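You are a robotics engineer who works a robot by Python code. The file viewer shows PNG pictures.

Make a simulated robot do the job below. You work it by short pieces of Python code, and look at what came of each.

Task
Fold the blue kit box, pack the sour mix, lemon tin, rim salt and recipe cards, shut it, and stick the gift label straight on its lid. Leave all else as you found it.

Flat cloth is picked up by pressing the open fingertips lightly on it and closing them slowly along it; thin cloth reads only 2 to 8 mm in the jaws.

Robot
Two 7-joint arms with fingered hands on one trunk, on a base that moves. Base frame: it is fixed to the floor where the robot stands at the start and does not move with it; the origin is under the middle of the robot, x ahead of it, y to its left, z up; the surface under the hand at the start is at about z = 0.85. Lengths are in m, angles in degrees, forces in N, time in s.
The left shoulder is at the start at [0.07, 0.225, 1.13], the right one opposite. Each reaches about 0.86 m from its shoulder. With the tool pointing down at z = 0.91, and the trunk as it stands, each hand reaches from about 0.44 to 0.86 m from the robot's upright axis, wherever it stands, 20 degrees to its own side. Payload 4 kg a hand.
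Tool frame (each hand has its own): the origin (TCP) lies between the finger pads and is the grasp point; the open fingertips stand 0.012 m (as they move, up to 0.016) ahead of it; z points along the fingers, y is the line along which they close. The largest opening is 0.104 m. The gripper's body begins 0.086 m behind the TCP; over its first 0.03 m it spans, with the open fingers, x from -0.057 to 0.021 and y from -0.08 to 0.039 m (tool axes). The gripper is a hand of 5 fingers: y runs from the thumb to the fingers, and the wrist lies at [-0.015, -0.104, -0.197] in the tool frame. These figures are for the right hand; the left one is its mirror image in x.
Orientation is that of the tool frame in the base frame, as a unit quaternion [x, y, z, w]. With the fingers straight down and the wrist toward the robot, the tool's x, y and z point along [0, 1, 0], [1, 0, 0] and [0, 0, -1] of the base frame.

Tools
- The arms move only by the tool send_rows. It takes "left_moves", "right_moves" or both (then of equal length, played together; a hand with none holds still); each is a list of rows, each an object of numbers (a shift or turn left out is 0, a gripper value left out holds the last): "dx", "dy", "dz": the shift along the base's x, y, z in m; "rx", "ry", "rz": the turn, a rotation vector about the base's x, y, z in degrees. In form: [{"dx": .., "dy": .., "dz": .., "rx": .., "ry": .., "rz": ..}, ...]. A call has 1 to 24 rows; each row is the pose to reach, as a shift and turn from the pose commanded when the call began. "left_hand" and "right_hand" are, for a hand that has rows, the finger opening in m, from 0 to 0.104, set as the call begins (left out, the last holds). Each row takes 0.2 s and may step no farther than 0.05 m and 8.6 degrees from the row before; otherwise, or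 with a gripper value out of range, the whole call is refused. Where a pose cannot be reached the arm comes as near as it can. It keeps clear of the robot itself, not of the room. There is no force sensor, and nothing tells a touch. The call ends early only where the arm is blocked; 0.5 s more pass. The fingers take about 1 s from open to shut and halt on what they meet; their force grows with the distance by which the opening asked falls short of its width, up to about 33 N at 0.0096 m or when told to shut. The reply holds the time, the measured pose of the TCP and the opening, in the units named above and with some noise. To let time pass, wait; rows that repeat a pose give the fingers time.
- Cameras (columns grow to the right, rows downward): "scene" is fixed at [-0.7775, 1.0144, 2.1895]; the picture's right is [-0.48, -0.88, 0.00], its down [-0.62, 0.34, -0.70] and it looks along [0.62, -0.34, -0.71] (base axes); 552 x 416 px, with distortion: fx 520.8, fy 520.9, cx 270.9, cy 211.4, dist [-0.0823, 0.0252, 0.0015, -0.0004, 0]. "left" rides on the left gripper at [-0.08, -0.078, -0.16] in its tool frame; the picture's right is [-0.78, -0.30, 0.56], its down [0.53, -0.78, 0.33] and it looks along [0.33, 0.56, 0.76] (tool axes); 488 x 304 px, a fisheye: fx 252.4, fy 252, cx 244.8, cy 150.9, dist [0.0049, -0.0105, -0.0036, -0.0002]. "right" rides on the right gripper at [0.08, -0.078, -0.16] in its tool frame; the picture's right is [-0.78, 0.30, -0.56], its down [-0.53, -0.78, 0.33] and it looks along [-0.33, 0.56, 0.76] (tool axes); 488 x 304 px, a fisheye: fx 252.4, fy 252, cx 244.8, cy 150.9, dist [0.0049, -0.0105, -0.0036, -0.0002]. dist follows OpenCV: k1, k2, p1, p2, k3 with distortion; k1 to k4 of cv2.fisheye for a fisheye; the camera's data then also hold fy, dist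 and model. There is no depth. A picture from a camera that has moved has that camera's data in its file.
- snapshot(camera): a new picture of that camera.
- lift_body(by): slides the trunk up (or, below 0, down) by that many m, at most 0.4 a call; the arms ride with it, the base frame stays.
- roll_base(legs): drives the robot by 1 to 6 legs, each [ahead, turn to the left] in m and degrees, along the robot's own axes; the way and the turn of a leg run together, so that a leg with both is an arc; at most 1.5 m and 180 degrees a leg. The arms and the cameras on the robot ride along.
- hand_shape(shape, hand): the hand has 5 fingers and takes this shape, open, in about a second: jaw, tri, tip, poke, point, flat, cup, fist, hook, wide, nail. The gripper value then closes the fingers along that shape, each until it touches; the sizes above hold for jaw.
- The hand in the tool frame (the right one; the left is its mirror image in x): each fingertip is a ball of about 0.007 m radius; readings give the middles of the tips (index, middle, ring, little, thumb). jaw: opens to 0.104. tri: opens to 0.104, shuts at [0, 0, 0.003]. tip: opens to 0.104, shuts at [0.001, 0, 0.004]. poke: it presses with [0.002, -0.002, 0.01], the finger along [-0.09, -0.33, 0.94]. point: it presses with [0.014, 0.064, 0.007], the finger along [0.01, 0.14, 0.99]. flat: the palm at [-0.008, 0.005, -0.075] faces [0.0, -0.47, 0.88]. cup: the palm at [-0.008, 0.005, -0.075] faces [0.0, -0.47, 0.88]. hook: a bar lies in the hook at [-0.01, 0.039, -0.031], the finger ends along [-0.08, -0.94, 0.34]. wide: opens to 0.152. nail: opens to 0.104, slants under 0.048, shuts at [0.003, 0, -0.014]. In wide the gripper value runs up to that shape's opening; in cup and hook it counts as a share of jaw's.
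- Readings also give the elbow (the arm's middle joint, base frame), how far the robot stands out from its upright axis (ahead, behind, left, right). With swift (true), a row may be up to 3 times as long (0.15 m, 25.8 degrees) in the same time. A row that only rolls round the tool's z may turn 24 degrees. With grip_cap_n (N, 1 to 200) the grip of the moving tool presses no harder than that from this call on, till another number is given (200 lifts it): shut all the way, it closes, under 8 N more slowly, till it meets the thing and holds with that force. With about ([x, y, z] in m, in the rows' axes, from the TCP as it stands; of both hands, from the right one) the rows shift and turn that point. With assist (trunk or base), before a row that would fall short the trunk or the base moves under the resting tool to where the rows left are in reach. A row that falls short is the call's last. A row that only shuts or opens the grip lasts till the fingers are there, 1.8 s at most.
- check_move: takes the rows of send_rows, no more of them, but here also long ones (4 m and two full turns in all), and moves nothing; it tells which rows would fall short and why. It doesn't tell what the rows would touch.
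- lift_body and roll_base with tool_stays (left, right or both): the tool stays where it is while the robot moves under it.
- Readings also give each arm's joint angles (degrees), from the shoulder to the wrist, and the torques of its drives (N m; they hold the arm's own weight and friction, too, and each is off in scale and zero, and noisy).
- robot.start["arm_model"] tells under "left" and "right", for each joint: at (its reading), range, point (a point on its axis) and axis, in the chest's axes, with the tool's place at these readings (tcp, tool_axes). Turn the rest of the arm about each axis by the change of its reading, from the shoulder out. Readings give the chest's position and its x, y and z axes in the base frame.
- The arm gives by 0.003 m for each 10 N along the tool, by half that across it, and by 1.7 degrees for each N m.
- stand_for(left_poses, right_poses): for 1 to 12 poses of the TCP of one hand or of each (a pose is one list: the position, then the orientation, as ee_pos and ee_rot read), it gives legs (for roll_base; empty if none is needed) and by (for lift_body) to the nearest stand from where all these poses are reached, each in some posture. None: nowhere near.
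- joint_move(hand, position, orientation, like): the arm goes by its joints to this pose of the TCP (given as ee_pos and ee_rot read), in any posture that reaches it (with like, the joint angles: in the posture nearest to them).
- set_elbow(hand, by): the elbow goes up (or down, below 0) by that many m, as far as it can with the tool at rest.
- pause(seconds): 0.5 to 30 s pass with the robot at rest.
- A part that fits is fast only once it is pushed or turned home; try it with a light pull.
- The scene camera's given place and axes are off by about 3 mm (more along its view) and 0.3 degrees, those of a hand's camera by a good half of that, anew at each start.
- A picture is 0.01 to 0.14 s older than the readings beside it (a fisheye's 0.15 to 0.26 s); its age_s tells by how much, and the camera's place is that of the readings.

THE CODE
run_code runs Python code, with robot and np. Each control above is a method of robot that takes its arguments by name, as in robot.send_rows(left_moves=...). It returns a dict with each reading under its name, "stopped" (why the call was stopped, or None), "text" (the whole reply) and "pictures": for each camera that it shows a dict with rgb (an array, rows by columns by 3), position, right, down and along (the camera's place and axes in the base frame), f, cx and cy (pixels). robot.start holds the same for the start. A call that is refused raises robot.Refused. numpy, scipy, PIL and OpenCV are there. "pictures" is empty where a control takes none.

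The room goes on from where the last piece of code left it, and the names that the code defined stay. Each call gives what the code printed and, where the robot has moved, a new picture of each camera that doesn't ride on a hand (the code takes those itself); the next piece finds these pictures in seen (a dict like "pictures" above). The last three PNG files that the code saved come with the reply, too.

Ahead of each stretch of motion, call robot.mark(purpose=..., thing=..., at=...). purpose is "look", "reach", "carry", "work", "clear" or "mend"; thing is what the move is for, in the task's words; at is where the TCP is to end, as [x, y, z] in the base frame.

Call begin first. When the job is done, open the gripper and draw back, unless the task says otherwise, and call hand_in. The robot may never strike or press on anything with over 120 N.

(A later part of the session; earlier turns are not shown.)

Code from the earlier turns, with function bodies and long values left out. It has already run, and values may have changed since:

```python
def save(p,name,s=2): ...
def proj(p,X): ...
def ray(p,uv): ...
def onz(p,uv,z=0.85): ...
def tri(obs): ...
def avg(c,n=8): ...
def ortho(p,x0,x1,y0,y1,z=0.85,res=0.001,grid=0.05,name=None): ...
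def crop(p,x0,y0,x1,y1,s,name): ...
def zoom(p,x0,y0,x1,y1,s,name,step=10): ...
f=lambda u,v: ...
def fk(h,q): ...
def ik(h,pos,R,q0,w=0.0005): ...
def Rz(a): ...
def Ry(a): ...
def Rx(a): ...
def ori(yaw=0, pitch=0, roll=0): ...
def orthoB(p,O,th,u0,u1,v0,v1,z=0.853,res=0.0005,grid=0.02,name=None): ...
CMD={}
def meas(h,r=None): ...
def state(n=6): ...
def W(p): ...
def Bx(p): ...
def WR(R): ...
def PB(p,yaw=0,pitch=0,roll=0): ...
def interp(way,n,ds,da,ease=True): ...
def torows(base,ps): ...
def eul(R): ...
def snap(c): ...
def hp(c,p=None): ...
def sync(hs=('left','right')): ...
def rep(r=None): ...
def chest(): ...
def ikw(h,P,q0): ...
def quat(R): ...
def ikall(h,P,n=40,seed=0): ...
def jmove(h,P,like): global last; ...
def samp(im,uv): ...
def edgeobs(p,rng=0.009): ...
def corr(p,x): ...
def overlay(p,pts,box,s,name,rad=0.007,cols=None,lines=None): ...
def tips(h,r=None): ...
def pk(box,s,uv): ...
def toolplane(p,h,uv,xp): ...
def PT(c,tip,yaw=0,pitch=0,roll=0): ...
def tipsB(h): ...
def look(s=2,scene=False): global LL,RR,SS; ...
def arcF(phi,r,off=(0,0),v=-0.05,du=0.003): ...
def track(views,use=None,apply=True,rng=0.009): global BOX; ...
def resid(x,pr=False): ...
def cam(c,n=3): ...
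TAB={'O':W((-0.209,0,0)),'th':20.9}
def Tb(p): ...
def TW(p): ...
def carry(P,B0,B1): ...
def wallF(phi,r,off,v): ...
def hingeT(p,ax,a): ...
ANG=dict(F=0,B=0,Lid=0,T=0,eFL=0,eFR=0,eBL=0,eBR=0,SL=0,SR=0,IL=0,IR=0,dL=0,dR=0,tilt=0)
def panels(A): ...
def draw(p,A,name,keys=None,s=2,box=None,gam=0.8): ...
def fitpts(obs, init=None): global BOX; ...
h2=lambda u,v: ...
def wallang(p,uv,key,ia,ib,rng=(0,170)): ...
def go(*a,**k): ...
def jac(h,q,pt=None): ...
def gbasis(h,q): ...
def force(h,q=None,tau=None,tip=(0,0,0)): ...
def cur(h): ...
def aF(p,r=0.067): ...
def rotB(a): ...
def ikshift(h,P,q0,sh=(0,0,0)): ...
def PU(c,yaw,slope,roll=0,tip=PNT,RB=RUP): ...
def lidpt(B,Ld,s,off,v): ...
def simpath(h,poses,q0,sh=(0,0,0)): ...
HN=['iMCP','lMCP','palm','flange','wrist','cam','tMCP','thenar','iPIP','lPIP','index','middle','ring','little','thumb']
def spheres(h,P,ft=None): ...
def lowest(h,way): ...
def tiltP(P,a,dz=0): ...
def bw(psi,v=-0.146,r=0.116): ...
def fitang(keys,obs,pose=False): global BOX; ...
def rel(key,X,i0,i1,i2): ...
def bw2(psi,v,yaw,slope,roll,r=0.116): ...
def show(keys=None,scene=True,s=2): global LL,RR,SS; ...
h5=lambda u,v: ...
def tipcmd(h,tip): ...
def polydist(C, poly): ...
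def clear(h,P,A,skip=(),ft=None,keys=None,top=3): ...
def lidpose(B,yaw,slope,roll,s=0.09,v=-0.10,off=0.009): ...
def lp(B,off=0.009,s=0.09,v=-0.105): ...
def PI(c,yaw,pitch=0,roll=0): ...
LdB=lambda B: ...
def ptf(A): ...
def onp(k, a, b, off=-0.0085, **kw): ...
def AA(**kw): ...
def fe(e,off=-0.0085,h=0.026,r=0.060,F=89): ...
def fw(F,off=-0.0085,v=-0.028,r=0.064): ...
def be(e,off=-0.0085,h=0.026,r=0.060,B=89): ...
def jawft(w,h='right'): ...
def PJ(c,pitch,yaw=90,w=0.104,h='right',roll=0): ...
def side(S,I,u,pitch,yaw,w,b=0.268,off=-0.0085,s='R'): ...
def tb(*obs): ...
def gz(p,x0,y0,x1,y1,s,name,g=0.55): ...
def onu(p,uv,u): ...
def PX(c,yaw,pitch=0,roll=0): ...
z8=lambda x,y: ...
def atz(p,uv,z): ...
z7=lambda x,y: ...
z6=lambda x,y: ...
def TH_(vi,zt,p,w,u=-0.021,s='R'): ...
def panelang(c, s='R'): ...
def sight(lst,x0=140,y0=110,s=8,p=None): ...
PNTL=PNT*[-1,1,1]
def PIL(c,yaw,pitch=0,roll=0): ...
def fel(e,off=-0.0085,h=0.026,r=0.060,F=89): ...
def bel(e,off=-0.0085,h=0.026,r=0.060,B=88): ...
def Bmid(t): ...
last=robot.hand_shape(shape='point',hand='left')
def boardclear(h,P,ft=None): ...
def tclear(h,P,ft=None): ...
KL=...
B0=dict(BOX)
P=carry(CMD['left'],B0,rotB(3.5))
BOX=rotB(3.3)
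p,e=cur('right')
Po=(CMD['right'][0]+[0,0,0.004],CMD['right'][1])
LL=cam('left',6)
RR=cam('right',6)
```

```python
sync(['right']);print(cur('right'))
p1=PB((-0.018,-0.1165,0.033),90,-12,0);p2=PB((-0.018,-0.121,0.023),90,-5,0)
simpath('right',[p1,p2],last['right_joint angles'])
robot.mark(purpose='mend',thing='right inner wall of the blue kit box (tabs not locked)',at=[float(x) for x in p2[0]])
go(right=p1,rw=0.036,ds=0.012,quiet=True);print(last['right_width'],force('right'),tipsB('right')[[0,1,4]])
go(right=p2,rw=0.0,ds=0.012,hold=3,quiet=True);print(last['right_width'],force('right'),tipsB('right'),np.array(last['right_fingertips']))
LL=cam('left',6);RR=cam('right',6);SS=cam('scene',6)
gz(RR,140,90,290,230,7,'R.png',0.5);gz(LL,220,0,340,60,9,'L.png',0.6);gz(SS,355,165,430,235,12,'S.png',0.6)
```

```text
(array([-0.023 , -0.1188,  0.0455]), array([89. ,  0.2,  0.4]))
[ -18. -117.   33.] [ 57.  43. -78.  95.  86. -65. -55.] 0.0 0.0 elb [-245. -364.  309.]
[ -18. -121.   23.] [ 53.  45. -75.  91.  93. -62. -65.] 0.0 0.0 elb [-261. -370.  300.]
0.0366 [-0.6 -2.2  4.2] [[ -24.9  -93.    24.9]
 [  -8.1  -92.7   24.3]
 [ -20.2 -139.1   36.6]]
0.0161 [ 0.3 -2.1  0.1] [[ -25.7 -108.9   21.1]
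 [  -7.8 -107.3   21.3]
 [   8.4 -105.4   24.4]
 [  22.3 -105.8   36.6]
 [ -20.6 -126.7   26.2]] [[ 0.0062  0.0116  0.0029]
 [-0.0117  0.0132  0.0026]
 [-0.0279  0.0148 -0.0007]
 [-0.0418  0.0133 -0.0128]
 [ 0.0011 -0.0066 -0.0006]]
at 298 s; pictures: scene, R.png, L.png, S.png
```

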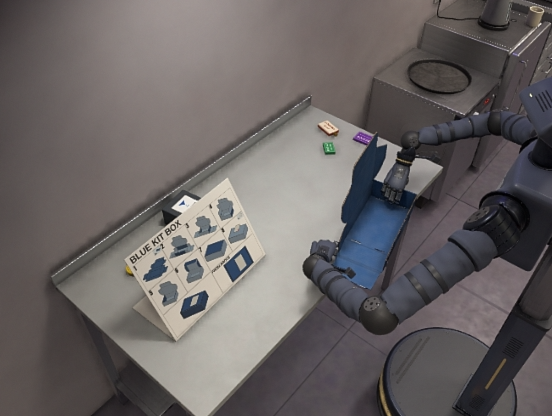

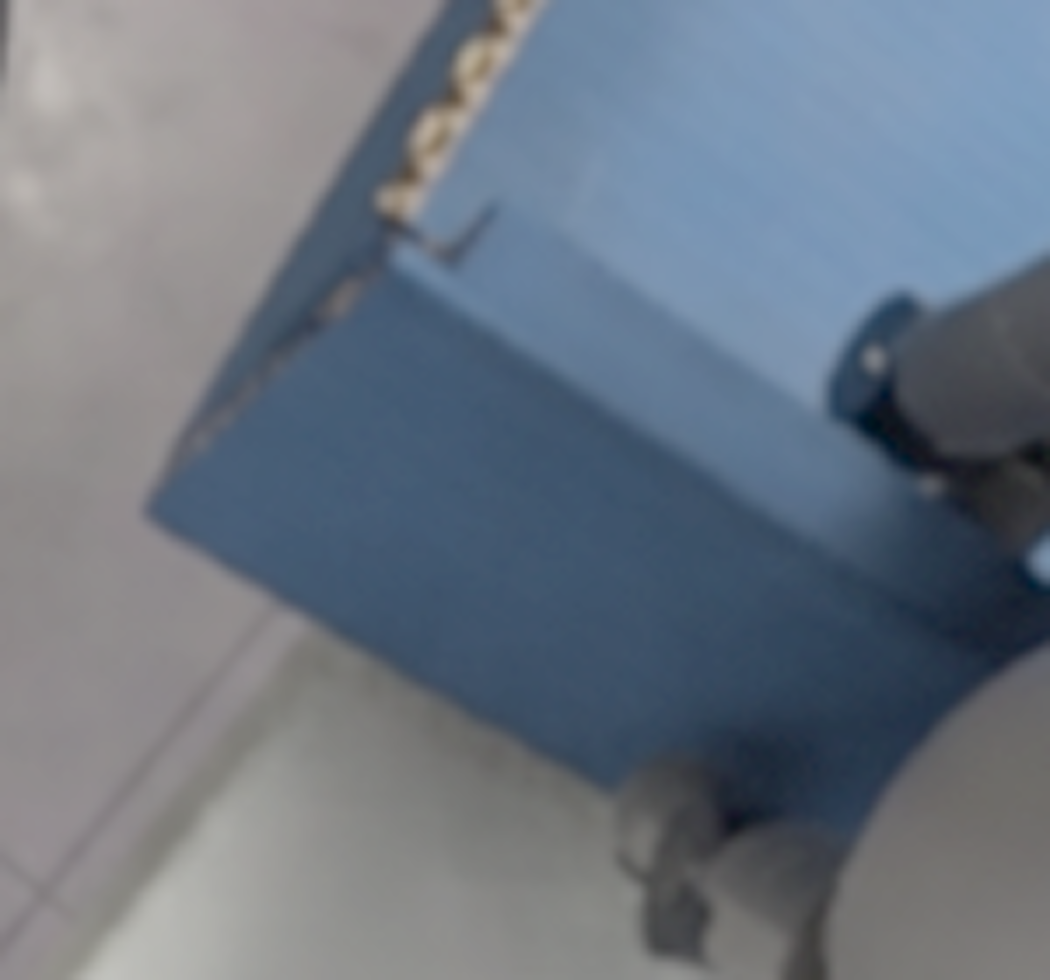

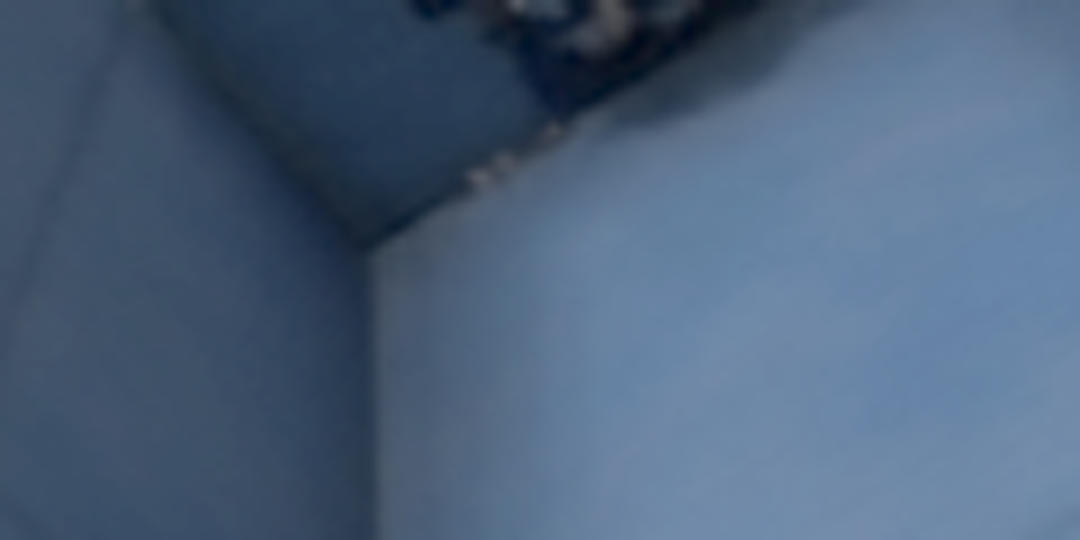

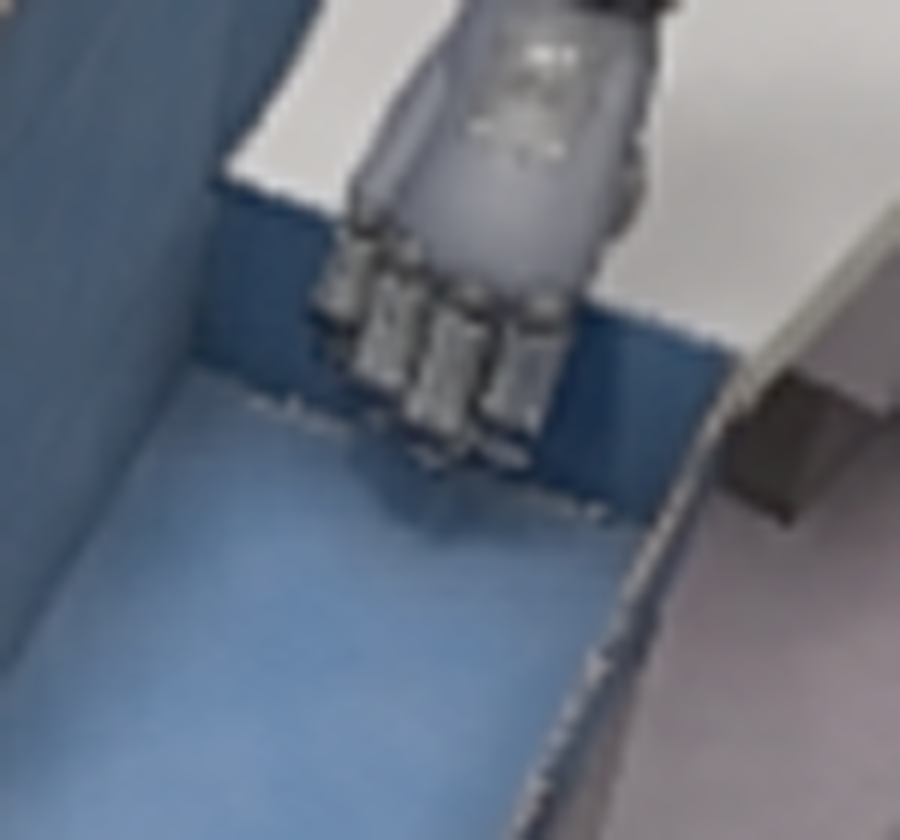

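```python
o=Bx(RR['position']);print((o*1000).round(1))
sight([('foot',(145,512),0.0),('top out',(385,265),0.0793),('top in',(398,245),0.0793),('h1 line',(450,305),0.0793),('h1 line b',(800,540),0.0793),('sp edge start',(452,268),0.081),('h2',(497,203),0.081),('h2 b',(800,402),0.081),('h2',(497,203),0.084),('F top',(392,205),0.0797)],140,90,7)
im=RR['rgb'].astype(float)
for nm,(x,y) in [('base',(700,200)),('spine',(600,330)),('outer',(500,450))]: print(nm,im[90+y//7-1:90+y//7+2,140+x//7-1:140+x//7+2].mean((0,1)).round())
```

```text
[-100.2 -181.6  188.7]
foot [ -82.5 -120.     0. ]
top out [ -84.2 -120.9   79.3]
top in [ -84.1 -118.9   79.3]
h1 line [ -78.6 -120.6   79.3]
h1 line b [ -45.9 -120.5   79.3]
sp edge start [ -80.2 -119.    81. ]
h2 [ -79.6 -112.3   81. ]
h2 b [ -51.1 -111.2   81. ]
h2 [ -80.2 -114.2   84. ]
F top [ -86.  -116.7   79.7]
base [ 56.  88. 128.]
spine [40. 62. 91.]
outer [17. 30. 49.]
at 298 s; pictures: none, as the robot has not moved
```

```python
show()
fitpts([(RR,(140+145/7,90+512/7),(-0.0812,-0.1268)),(RR,(140+145/7,90+512/7),(-0.0812,-0.1268))]+[(SS,h5(0,0),(0,0))][:0]+[(LL,h2(553,171),(0.058,0.119))][:0]) if False else None
gz(LL,244,0,488,240,4,'L.png',0.7)
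```

```text
at 298 s; pictures: R.png, S.png, L.png
```

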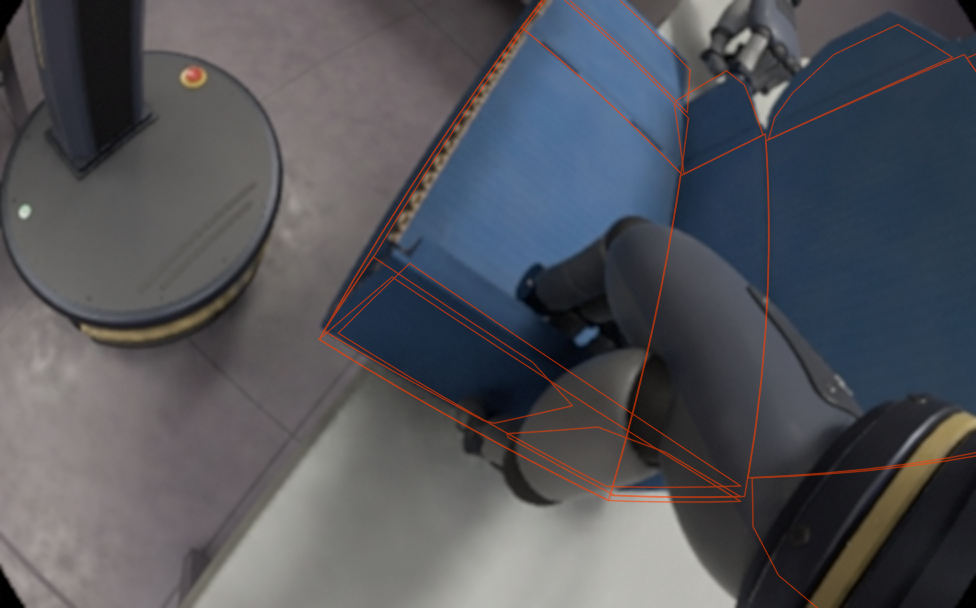

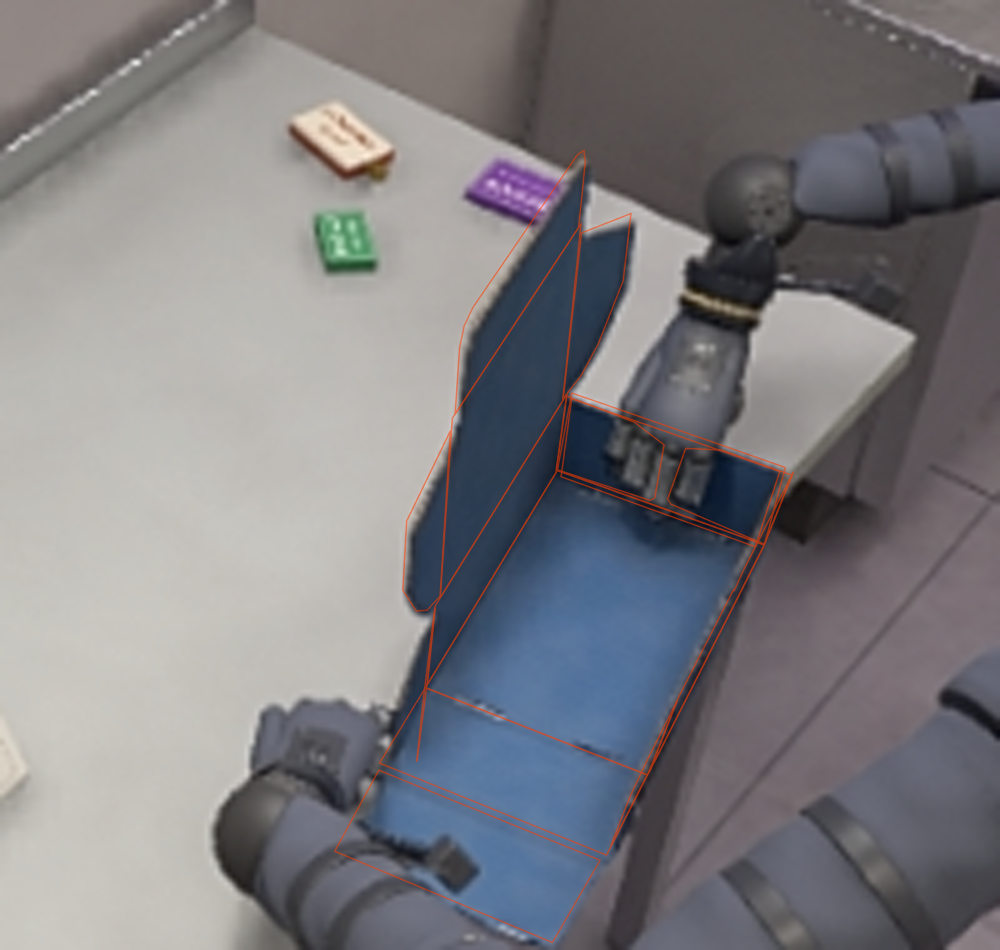

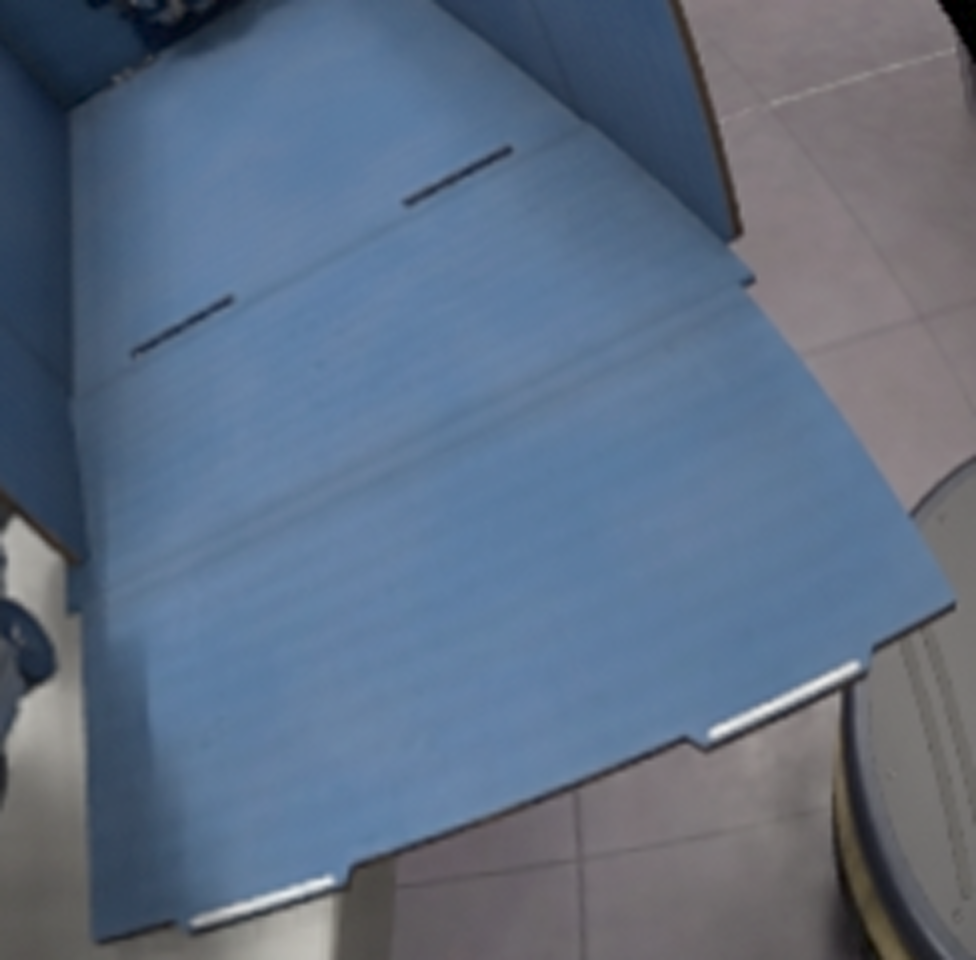

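```python
z4=lambda x,y:(244+(x+.5)/4-.5,(y+.5)/4-.5)
fitpts([(LL,z4(133,354),(0.058,0.119)),(LL,z4(233,298),(0.025,0.119)),(LL,z4(405,203),(-0.025,0.119)),(LL,z4(511,148),(-0.058,0.119)),(LL,z4(753,277),(-0.0812,0.203)),(LL,z4(68,610),(0.0812,0.203)),(RR,(140+145/7,90+512/7),(-0.0812,-0.1268))])
for nm,xy in [('S',(320,263)),('S',(545,143)),('c1',(200,543)),('c1',(420,430)),('c2',(200,563)),('c2',(420,447)),('end',(500,810)),('end',(130,932)),('tip',(780,712)),('tip',(265,908)),('white',(785,700)),('slot',(183,326))]: print(nm,atz(LL,z4(*xy),0.003))
sh=Rz(BOX['th'])@[0.022,0,0];Bs={'O':BOX['O']+sh,'th':BOX['th']};Bo=dict(BOX)
m1=PIL((0.102,0.225,0.04),-72,17);m2=PIL((0.04,0.225,0.11),-58,14)
BOX=Bs;m3=PIL((-0.075,0.06,0.14),-35,6);m4=PIL((-0.055,-0.112,0.115),-20,2);m5=PIL((-0.055,-0.119,0.094),-20,2)
Pr=(CMD['right'][0]+sh,CMD['right'][1]);Cr,rr=spheres('right',Pr)
for P in interp([m1,m2,m3,m4,m5],12,0.045,8,False):
    C,r=spheres('left',P);D=np.linalg.norm(C[:,None]-Cr[None],axis=2)-r[:,None]-rr[None];i,j=np.unravel_index(D.argmin(),D.shape)
    print(clear('left',P,ANG,top=1),round(D.min()*1000),HN[i],HN[j])
simpath('left',[m1,m2,m3,m4,m5],last['left_joint angles']);BOX=Bo
r=go(left=[m1,m2,m3,m4,m5],check=True)
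```

```text
fit [ 0.0294 -0.002   0.    ] 32.39188136354731 [-1.5 -0.6 -1.8 -1.   0.6  1.6  0.4  1.5  1.  -0.4  0.7 -0.9  0.7 -0.1]
S [  1.3 125.6   3. ]
S [-67.  124.4   3. ]
c1 [ 46.6 203.5   3. ]
c1 [ -5.2 201.7   3. ]
c2 [ 47.1 209.2   3. ]
c2 [ -3.9 206.2   3. ]
end [  2.  285.5   3. ]
end [ 66.3 285.9   3. ]
tip [-42.1 288.3   3. ]
tip [ 41.3 288.6   3. ]
white [-43.5 286.9   3. ]
slot [ 42.9 119.8   3. ]
[(22, 'index', 'eBL')] 286 index iPIP
[(47, 'index', 'eBL')] 283 index iPIP
[(66, 'index', 'eBL')] 263 index iPIP
[(76, 'thumb', 'eFL')] 229 index iPIP
[(64, 'index', 'F')] 198 index iPIP
[(54, 'index', 'F')] 171 index iPIP
[(51, 'index', 'F')] 149 index iPIP
[(48, 'index', 'F')] 116 index iMCP
[(44, 'index', 'F')] 76 index iMCP
[(40, 'index', 'F')] 41 index iMCP
[(38, 'index', 'F')] 20 index iMCP
[(5, 'index', 'IR')] 19 index palm
[ 75. 287.  21.] [ 35.  63. -64.  87. 129. -34. -81.] 0.0 0.0 elb [-202.  583.  312.]
[ -3. 285.  94.] [ 28.  81. -61. 120.  81. -17. -19.] 0.0 0.0 elb [-255.  631.  387.]
[-119.  108.  133.] [  80.   35. -115.  141.   20.  -79.   95.] 0.0176 2.6 elb [-53. 441. 386.]
[-110.  -77.  112.] [  73.   -1. -103.  110.   32.  -95.  104.] 0.0 0.0 elb [-52. 238. 343.]
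[-110.  -84.   91.] [  71.   -2. -105.  107.   30.  -93.  105.] 0.0 0.0 elb [-57. 233. 331.]
16 rows; left hand would fall short: row 9, 10 (row 9: joint 4 at its end (1 is at the shoulder); short by 0.021 m and 2.0 degrees; another posture of the arm reaches the last pose; with assist the robot looks for a place from which the rows are in reach)
left fingertips at the last pose, as now bent (base frame): [[0.183, -0.056, 0.945], [0.108, -0.048, 0.999], [0.102, -0.034, 1.005], [0.099, -0.022, 1.009], [0.152, -0.067, 0.97]]
at 298 s; pictures: scene
```

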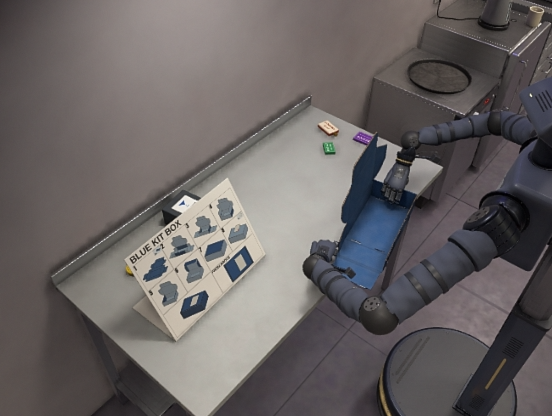

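```python
m1=PIL((0.102,0.222,0.035),-72,17);m2=PIL((0.05,0.215,0.10),-62,10)
BOX=Bs;m3=PIL((-0.005,0.07,0.105),-50,2);m4=PIL((-0.055,-0.10,0.112),-24,0);m5=PIL((-0.055,-0.119,0.096),-22,0)
for P in interp([m1,m2,m3,m4,m5],12,0.045,8,False):
    C,r=spheres('left',P);D=np.linalg.norm(C[:,None]-Cr[None],axis=2)-r[:,None]-rr[None];i,j=np.unravel_index(D.argmin(),D.shape)
    BOX=Bo;c=clear('left',P,ANG,top=1);BOX=Bs;print(c,round(D.min()*1000),HN[i],HN[j])
BOX=Bo
r=robot.check_move(left_moves=torows(CMD['left'],interp([CMD['left'],m1,m2,m3,m4,m5],18,0.045,8,False)));print(r['text'][:300])
```

```text
[(22, 'index', 'eBL')] 281 index iPIP
[(25, 'index', 'eBL')] 275 index iPIP
[(30, 'index', 'eBL')] 251 index iPIP
[(33, 'lPIP', 'dL')] 214 index iPIP
[(23, 'lPIP', 'dL')] 177 index iPIP
[(34, 'lPIP', 'dL')] 141 index iPIP
[(48, 'lPIP', 'Lid')] 107 index iPIP
[(63, 'lPIP', 'Lid')] 76 index iPIP
[(65, 'thumb', 'F')] 49 index iMCP
[(59, 'thumb', 'F')] 21 index iMCP
[(35, 'index', 'IR')] 11 index iMCP
[(7, 'index', 'IR')] 18 index palm
every row is in reach
left fingertips at the last pose, as now bent (base frame): [[0.183, -0.056, 0.947], [0.11, -0.045, 1.004], [0.105, -0.031, 1.01], [0.102, -0.019, 1.014], [0.153, -0.065, 0.974]]
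at 298 s; pictures: scene
```

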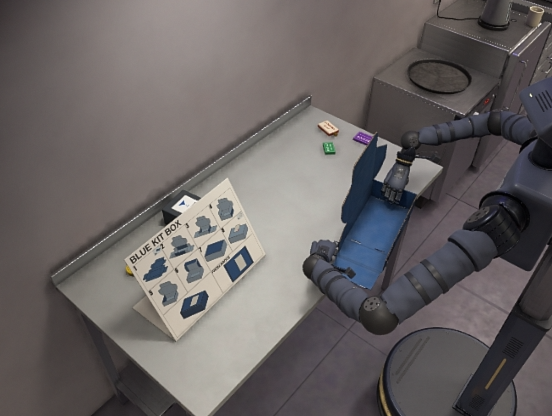

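```python
BOX=Bs;m3=PIL((-0.015,0.07,0.105),-48,2);m4=PIL((-0.066,-0.09,0.112),-24,0);m5=PIL((-0.058,-0.119,0.097),-22,0);BOX=Bo
robot.mark(purpose='mend',thing='top of the right side wall of the blue kit box',at=[float(x) for x in m5[0]])
go(left=[m1,m2],ds=0.04,quiet=True)
go(left=[m3,m4,m5],right=Pr,ds=0.04,quiet=True)
BOX=dict(Bs);rep();print(tipsB('left')[0],force('left',tip=PNTL),force('right'))
show(scene=False)
```

```text
left box [-113.2  -84.4   99.1] ypr [-21.8   0.2   0.4] err [-1.2 -2.4  2.6] 0.5deg w 0.0 point q [  44    0  -81  107    8 -102   74] elb [-134.  255.  208.]
right box [ -19.1 -125.7   25.3] ypr [89.9 -5.  -0.1] err [-1.8  1.   2.3] 0.1deg w 0.0092 jaw q [ 55  42 -76  86  95 -63 -67] elb [-265. -364.  299.]
[ -61.2 -121.    99.2] [-1.8  1.7  2.7] [ 2.2 -1.3 -2.7]
at 303 s; pictures: scene, L.png, R.png
```

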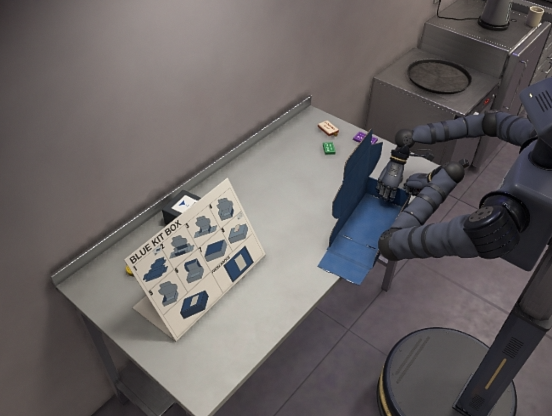

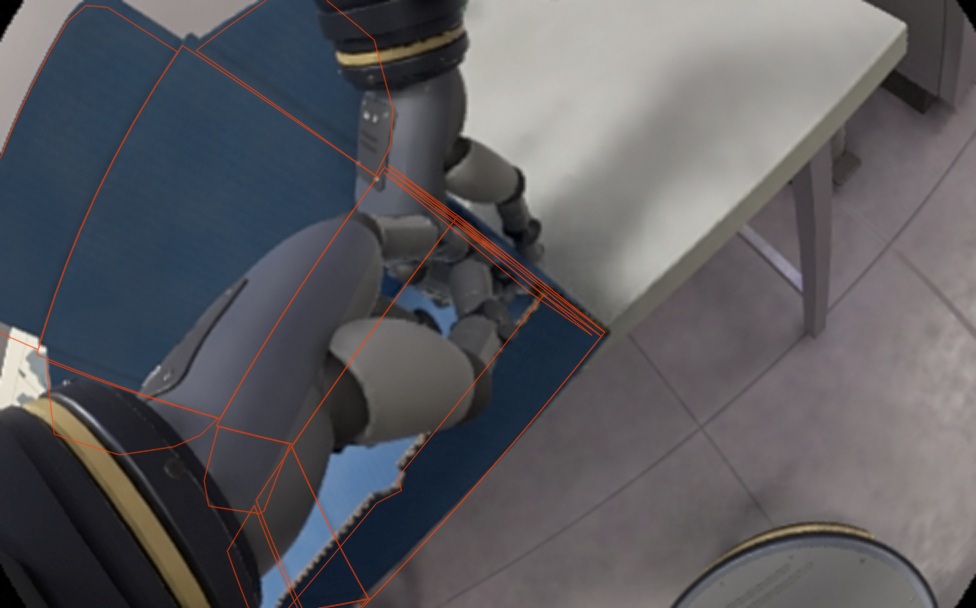

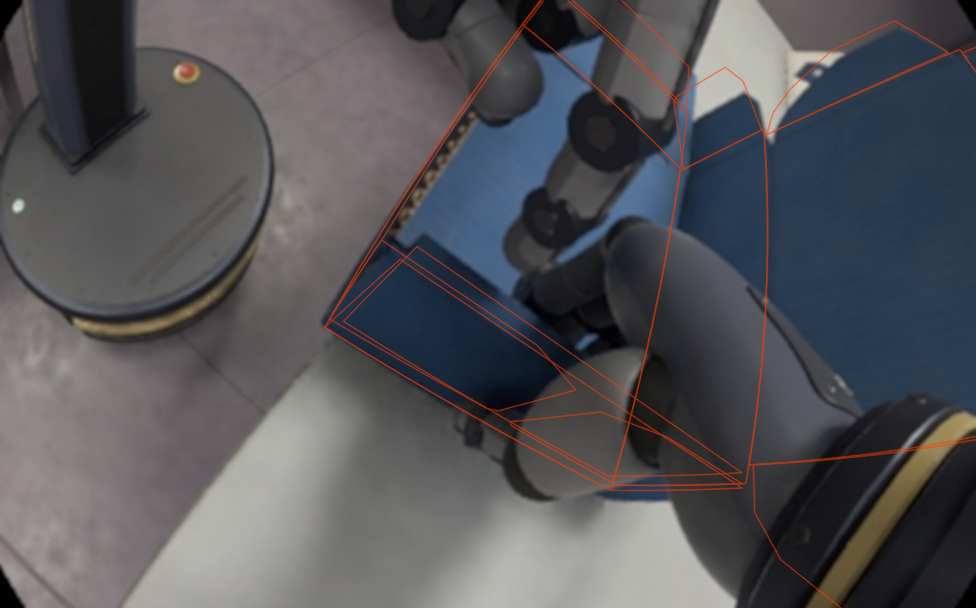

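```python
RR=cam('right',6);gz(RR,180,85,310,190,8,'R.png',0.55)
t=tipsB('left')[0]/1000;print(t,(proj(RR,W(t))[0]-[180,85]+.5)*8,np.linalg.norm(W(t)-RR['position']))
```

```text
[-0.0612 -0.121   0.0992] [606.087  375.9572] 0.11804940820389709
at 303 s; pictures: R.png
```

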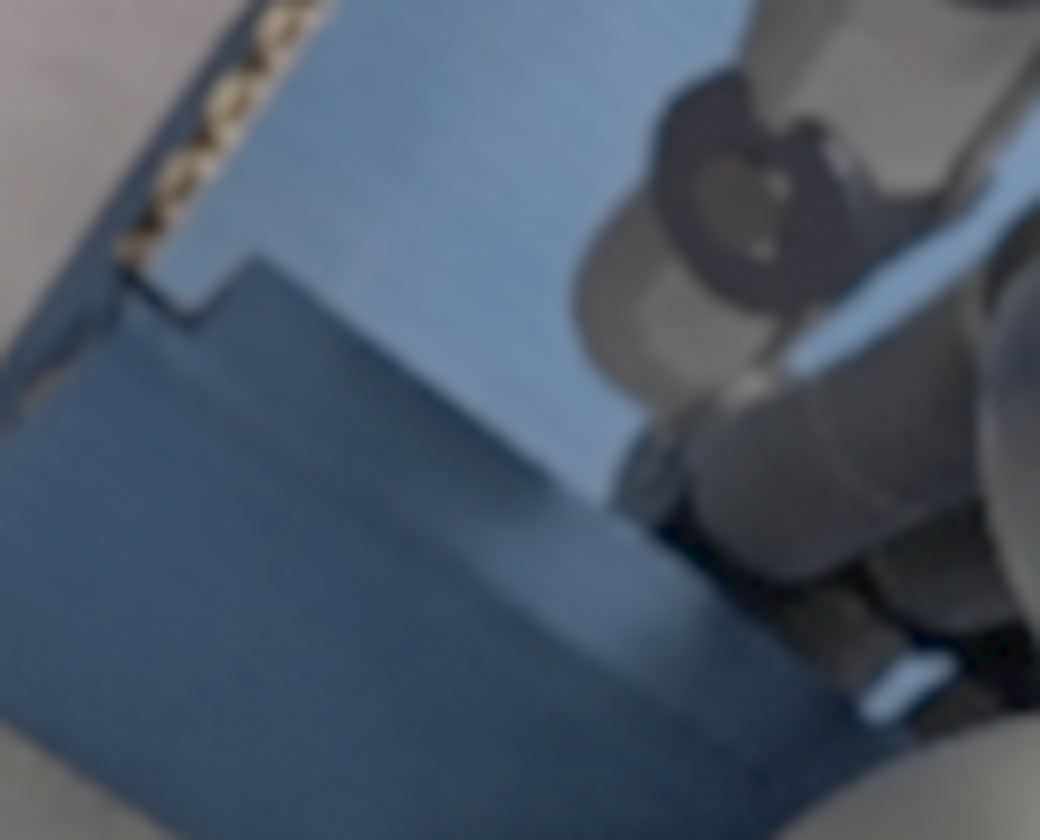

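```python
sight([('ball',(688,305),0.099),('ball',(688,305),0.096),('inner edge',(450,395),0.083),('inner edge',(600,505),0.083),('outer edge',(470,565),0.0805),('corner',(258,255),0.083)],180,85,8)
print(Bx(RR['position'])*1000, np.array(last['left_fingertips'])[0])
LL=cam('left',6);gz(LL,190,80,320,190,8,'L.png',0.55);print((proj(LL,W(t))[0]-[190,80]+.5)*8)
```

```text
ball [ -57.9 -112.8   99. ]
ball [ -56.5 -110.3   96. ]
inner edge [ -63.9 -117.8   83. ]
inner edge [ -50.9 -118.    83. ]
outer edge [ -56.8 -126.1   80.5]
corner [ -79.5 -117.5   83. ]
[ -99.8025 -187.3106  188.913 ] [-0.0147  0.0618  0.0001]
[409.8047 365.1683]
at 303 s; pictures: L.png
```

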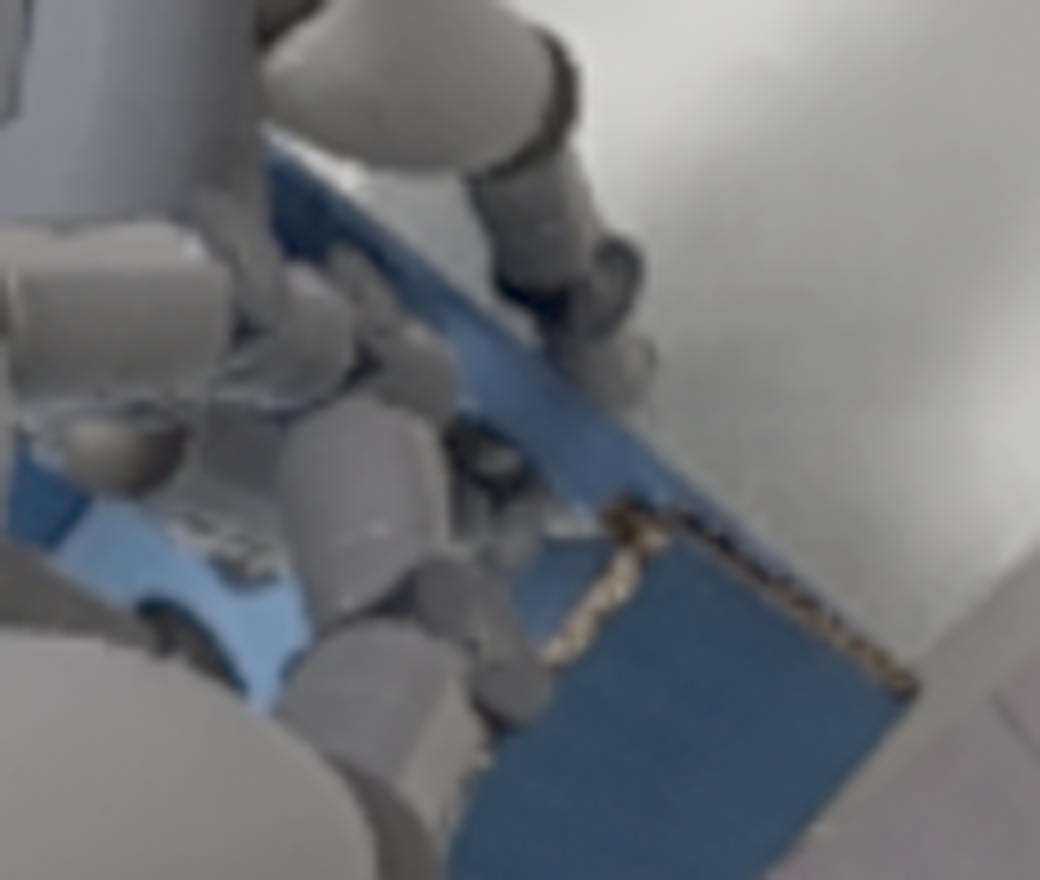

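```python
robot.mark(purpose='work',thing='top of the right side wall of the blue kit box (tabs into slots)',at=[float(x) for x in PIL((-0.058,-0.1205,0.075),-22,0)[0]])
go(right=CMD['right'],rw=0.0,grip_cap_n=7,quiet=True);print(last['right_width'],tipsB('right')[[0,1,4]])
for z in (0.080,0.072,0.066):
    go(left=PIL((-0.058,-0.1205,z),-22,0),ds=0.008,ease=False,quiet=True)
    F=force('left',tip=PNTL);print(z,F,tipsB('left')[0],last['right_width'])
    if F[2]<-27 or tipsB('left')[0][2]<76: break
RR=cam('right',4);gz(RR,180,85,310,190,8,'R.png',0.55);LL=cam('left',4);gz(LL,190,80,320,190,8,'L.png',0.55)
```

```text
0.0112 [[ -24.1 -115.5   21. ]
 [  -7.4 -115.8   22.3]
 [ -17.9 -135.3   23.9]]
0.08 [  3.3  -2.4 -11.1] [ -56.6 -123.2   89. ] 0.0126
0.072 [  4.5  -2.3 -17.1] [ -60.1 -128.2   86.6] 0.0126
0.066 [  5.9  -4.  -25.9] [ -56.4 -125.4   86.6] 0.0119
at 307 s; pictures: scene, R.png, L.png
```

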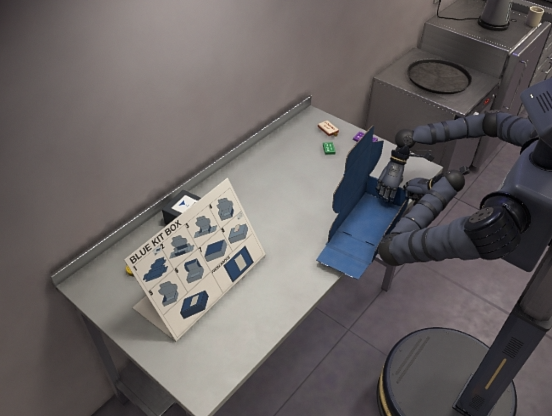

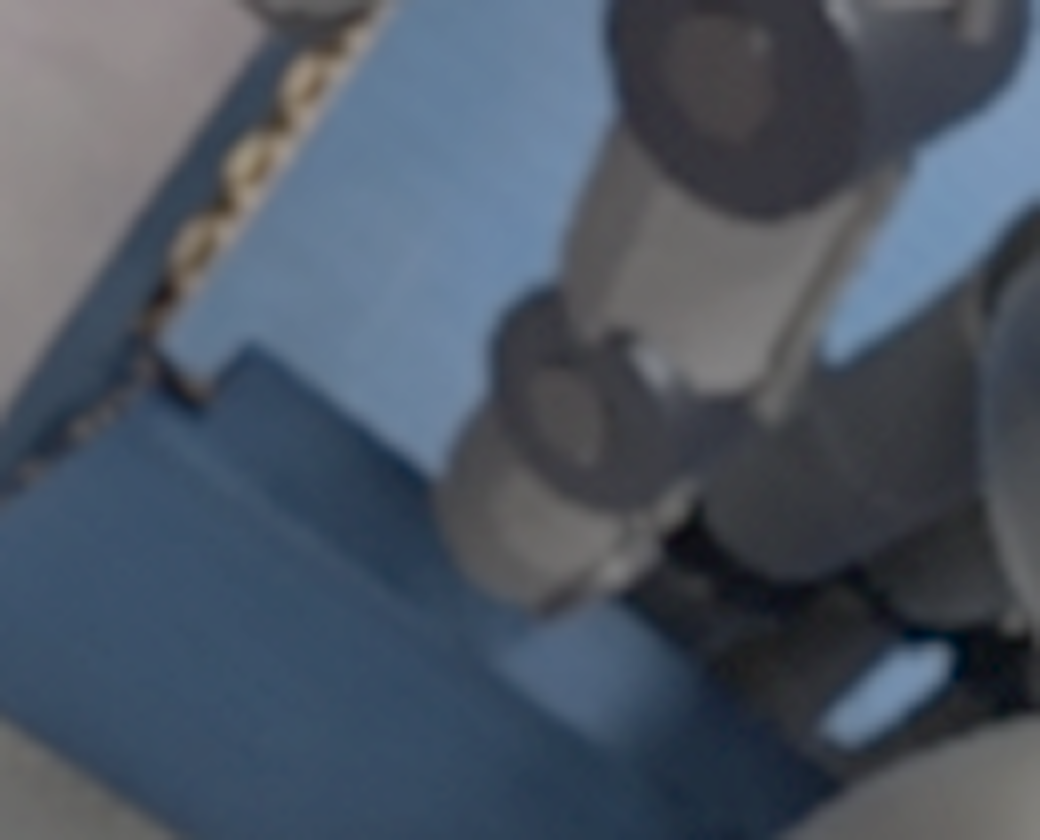

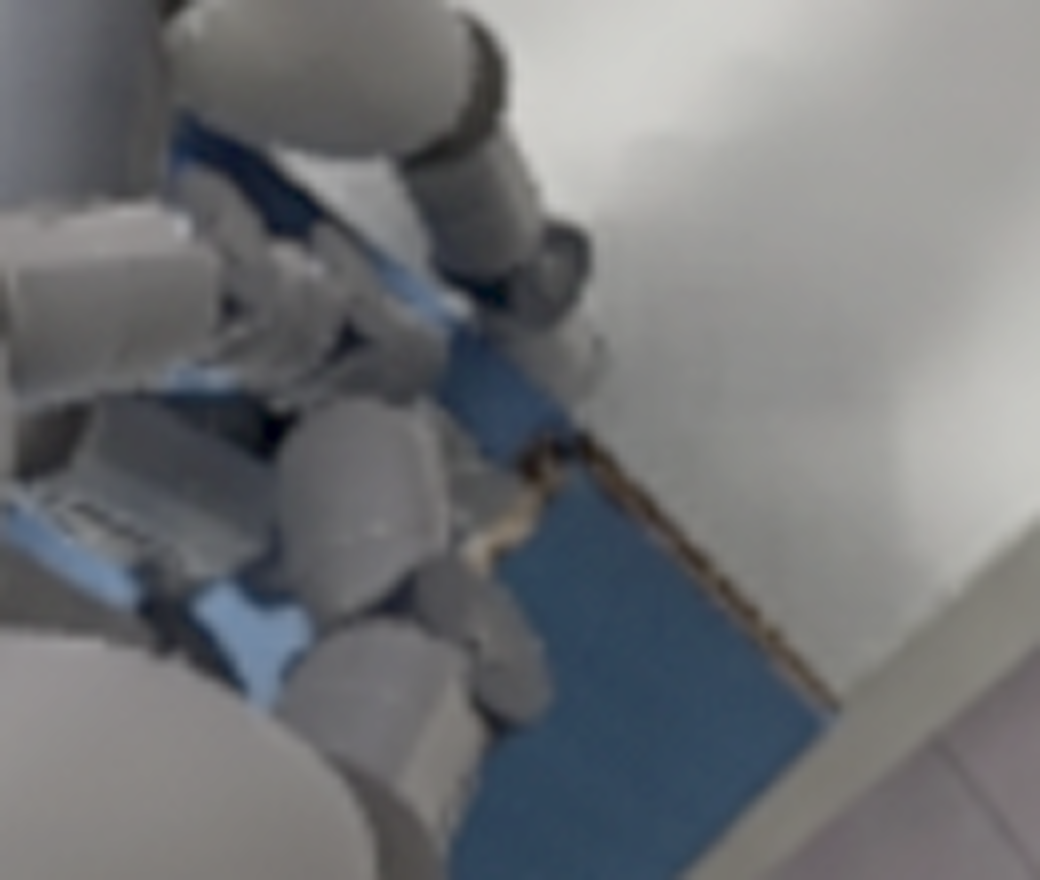

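```python
go(left=PIL((-0.058,-0.1195,0.060),-22,0),ds=0.008,ease=False,quiet=True)
print(force('left',tip=PNTL),tipsB('left')[0])
SS=cam('scene',8);gz(SS,355,165,430,235,12,'S.png',0.6)
RR=cam('right',4);gz(RR,180,85,310,190,8,'R.png',0.55)
```

```text
[  7.2  -3.9 -31.7] [ -58.2 -127.5   85.3]
at 307 s; pictures: scene, S.png, R.png
```

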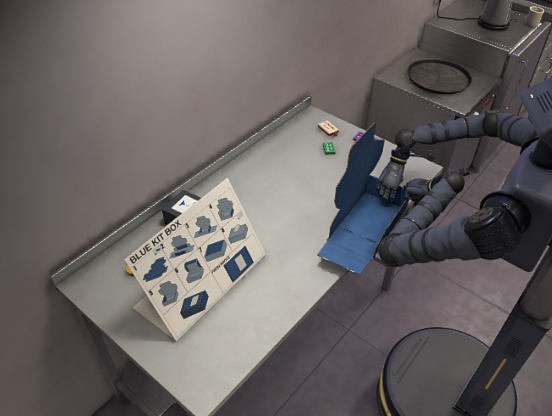

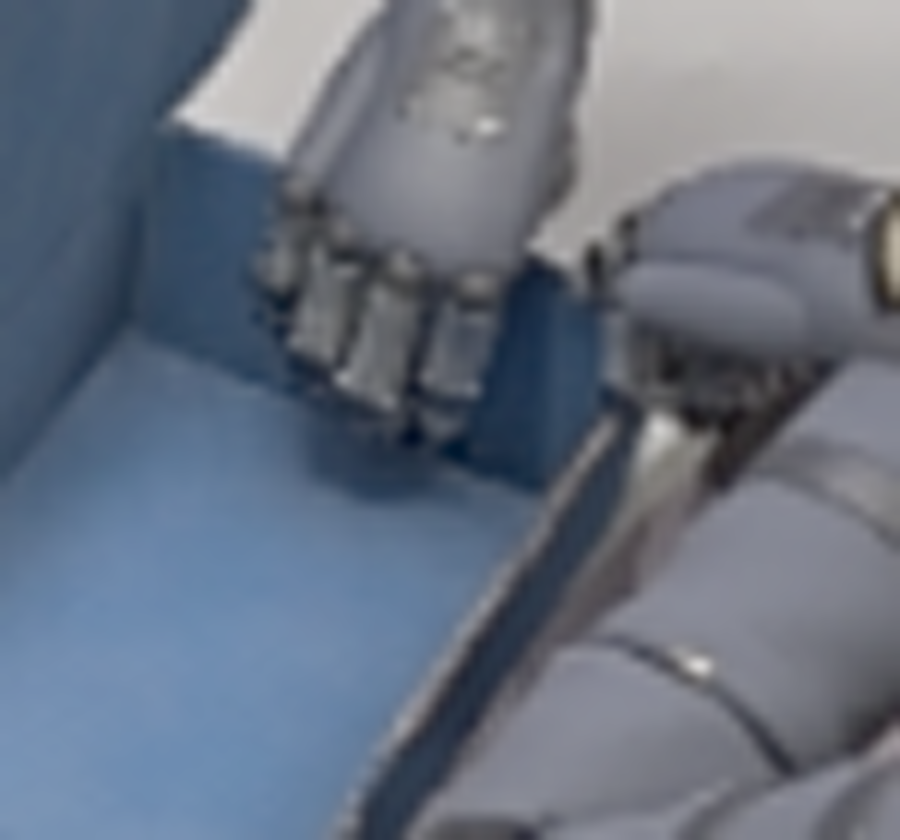

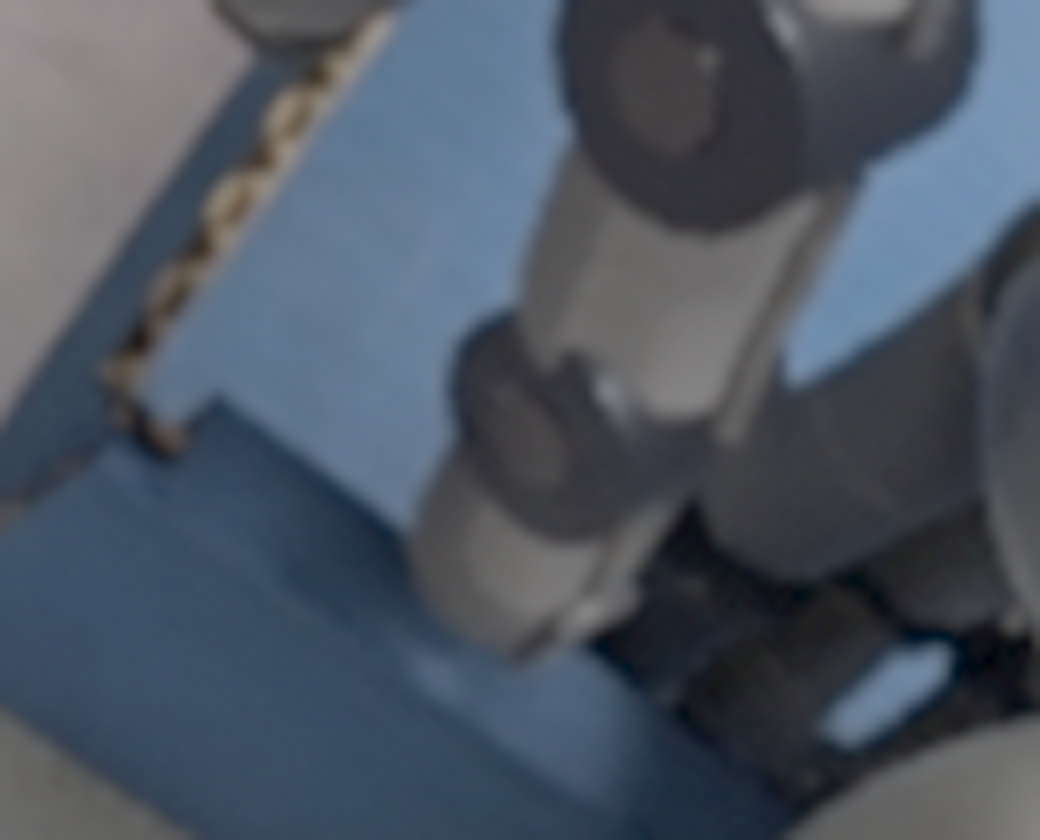

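```python
robot.mark(purpose='clear',thing='right side wall of the blue kit box',at=[float(x) for x in m3[0]])
go(left=[PIL((-0.058,-0.119,0.102),-22,0),m4,m3],ds=0.04,quiet=True)
go(right=CMD['right'],rw=0.04,grip_cap_n=200,quiet=True)
SS=cam('scene',6);gz(SS,345,155,430,245,10,'S.png',0.6)
show(scene=False)
```

```text
at 311 s; pictures: scene, S.png, L.png, R.png
```

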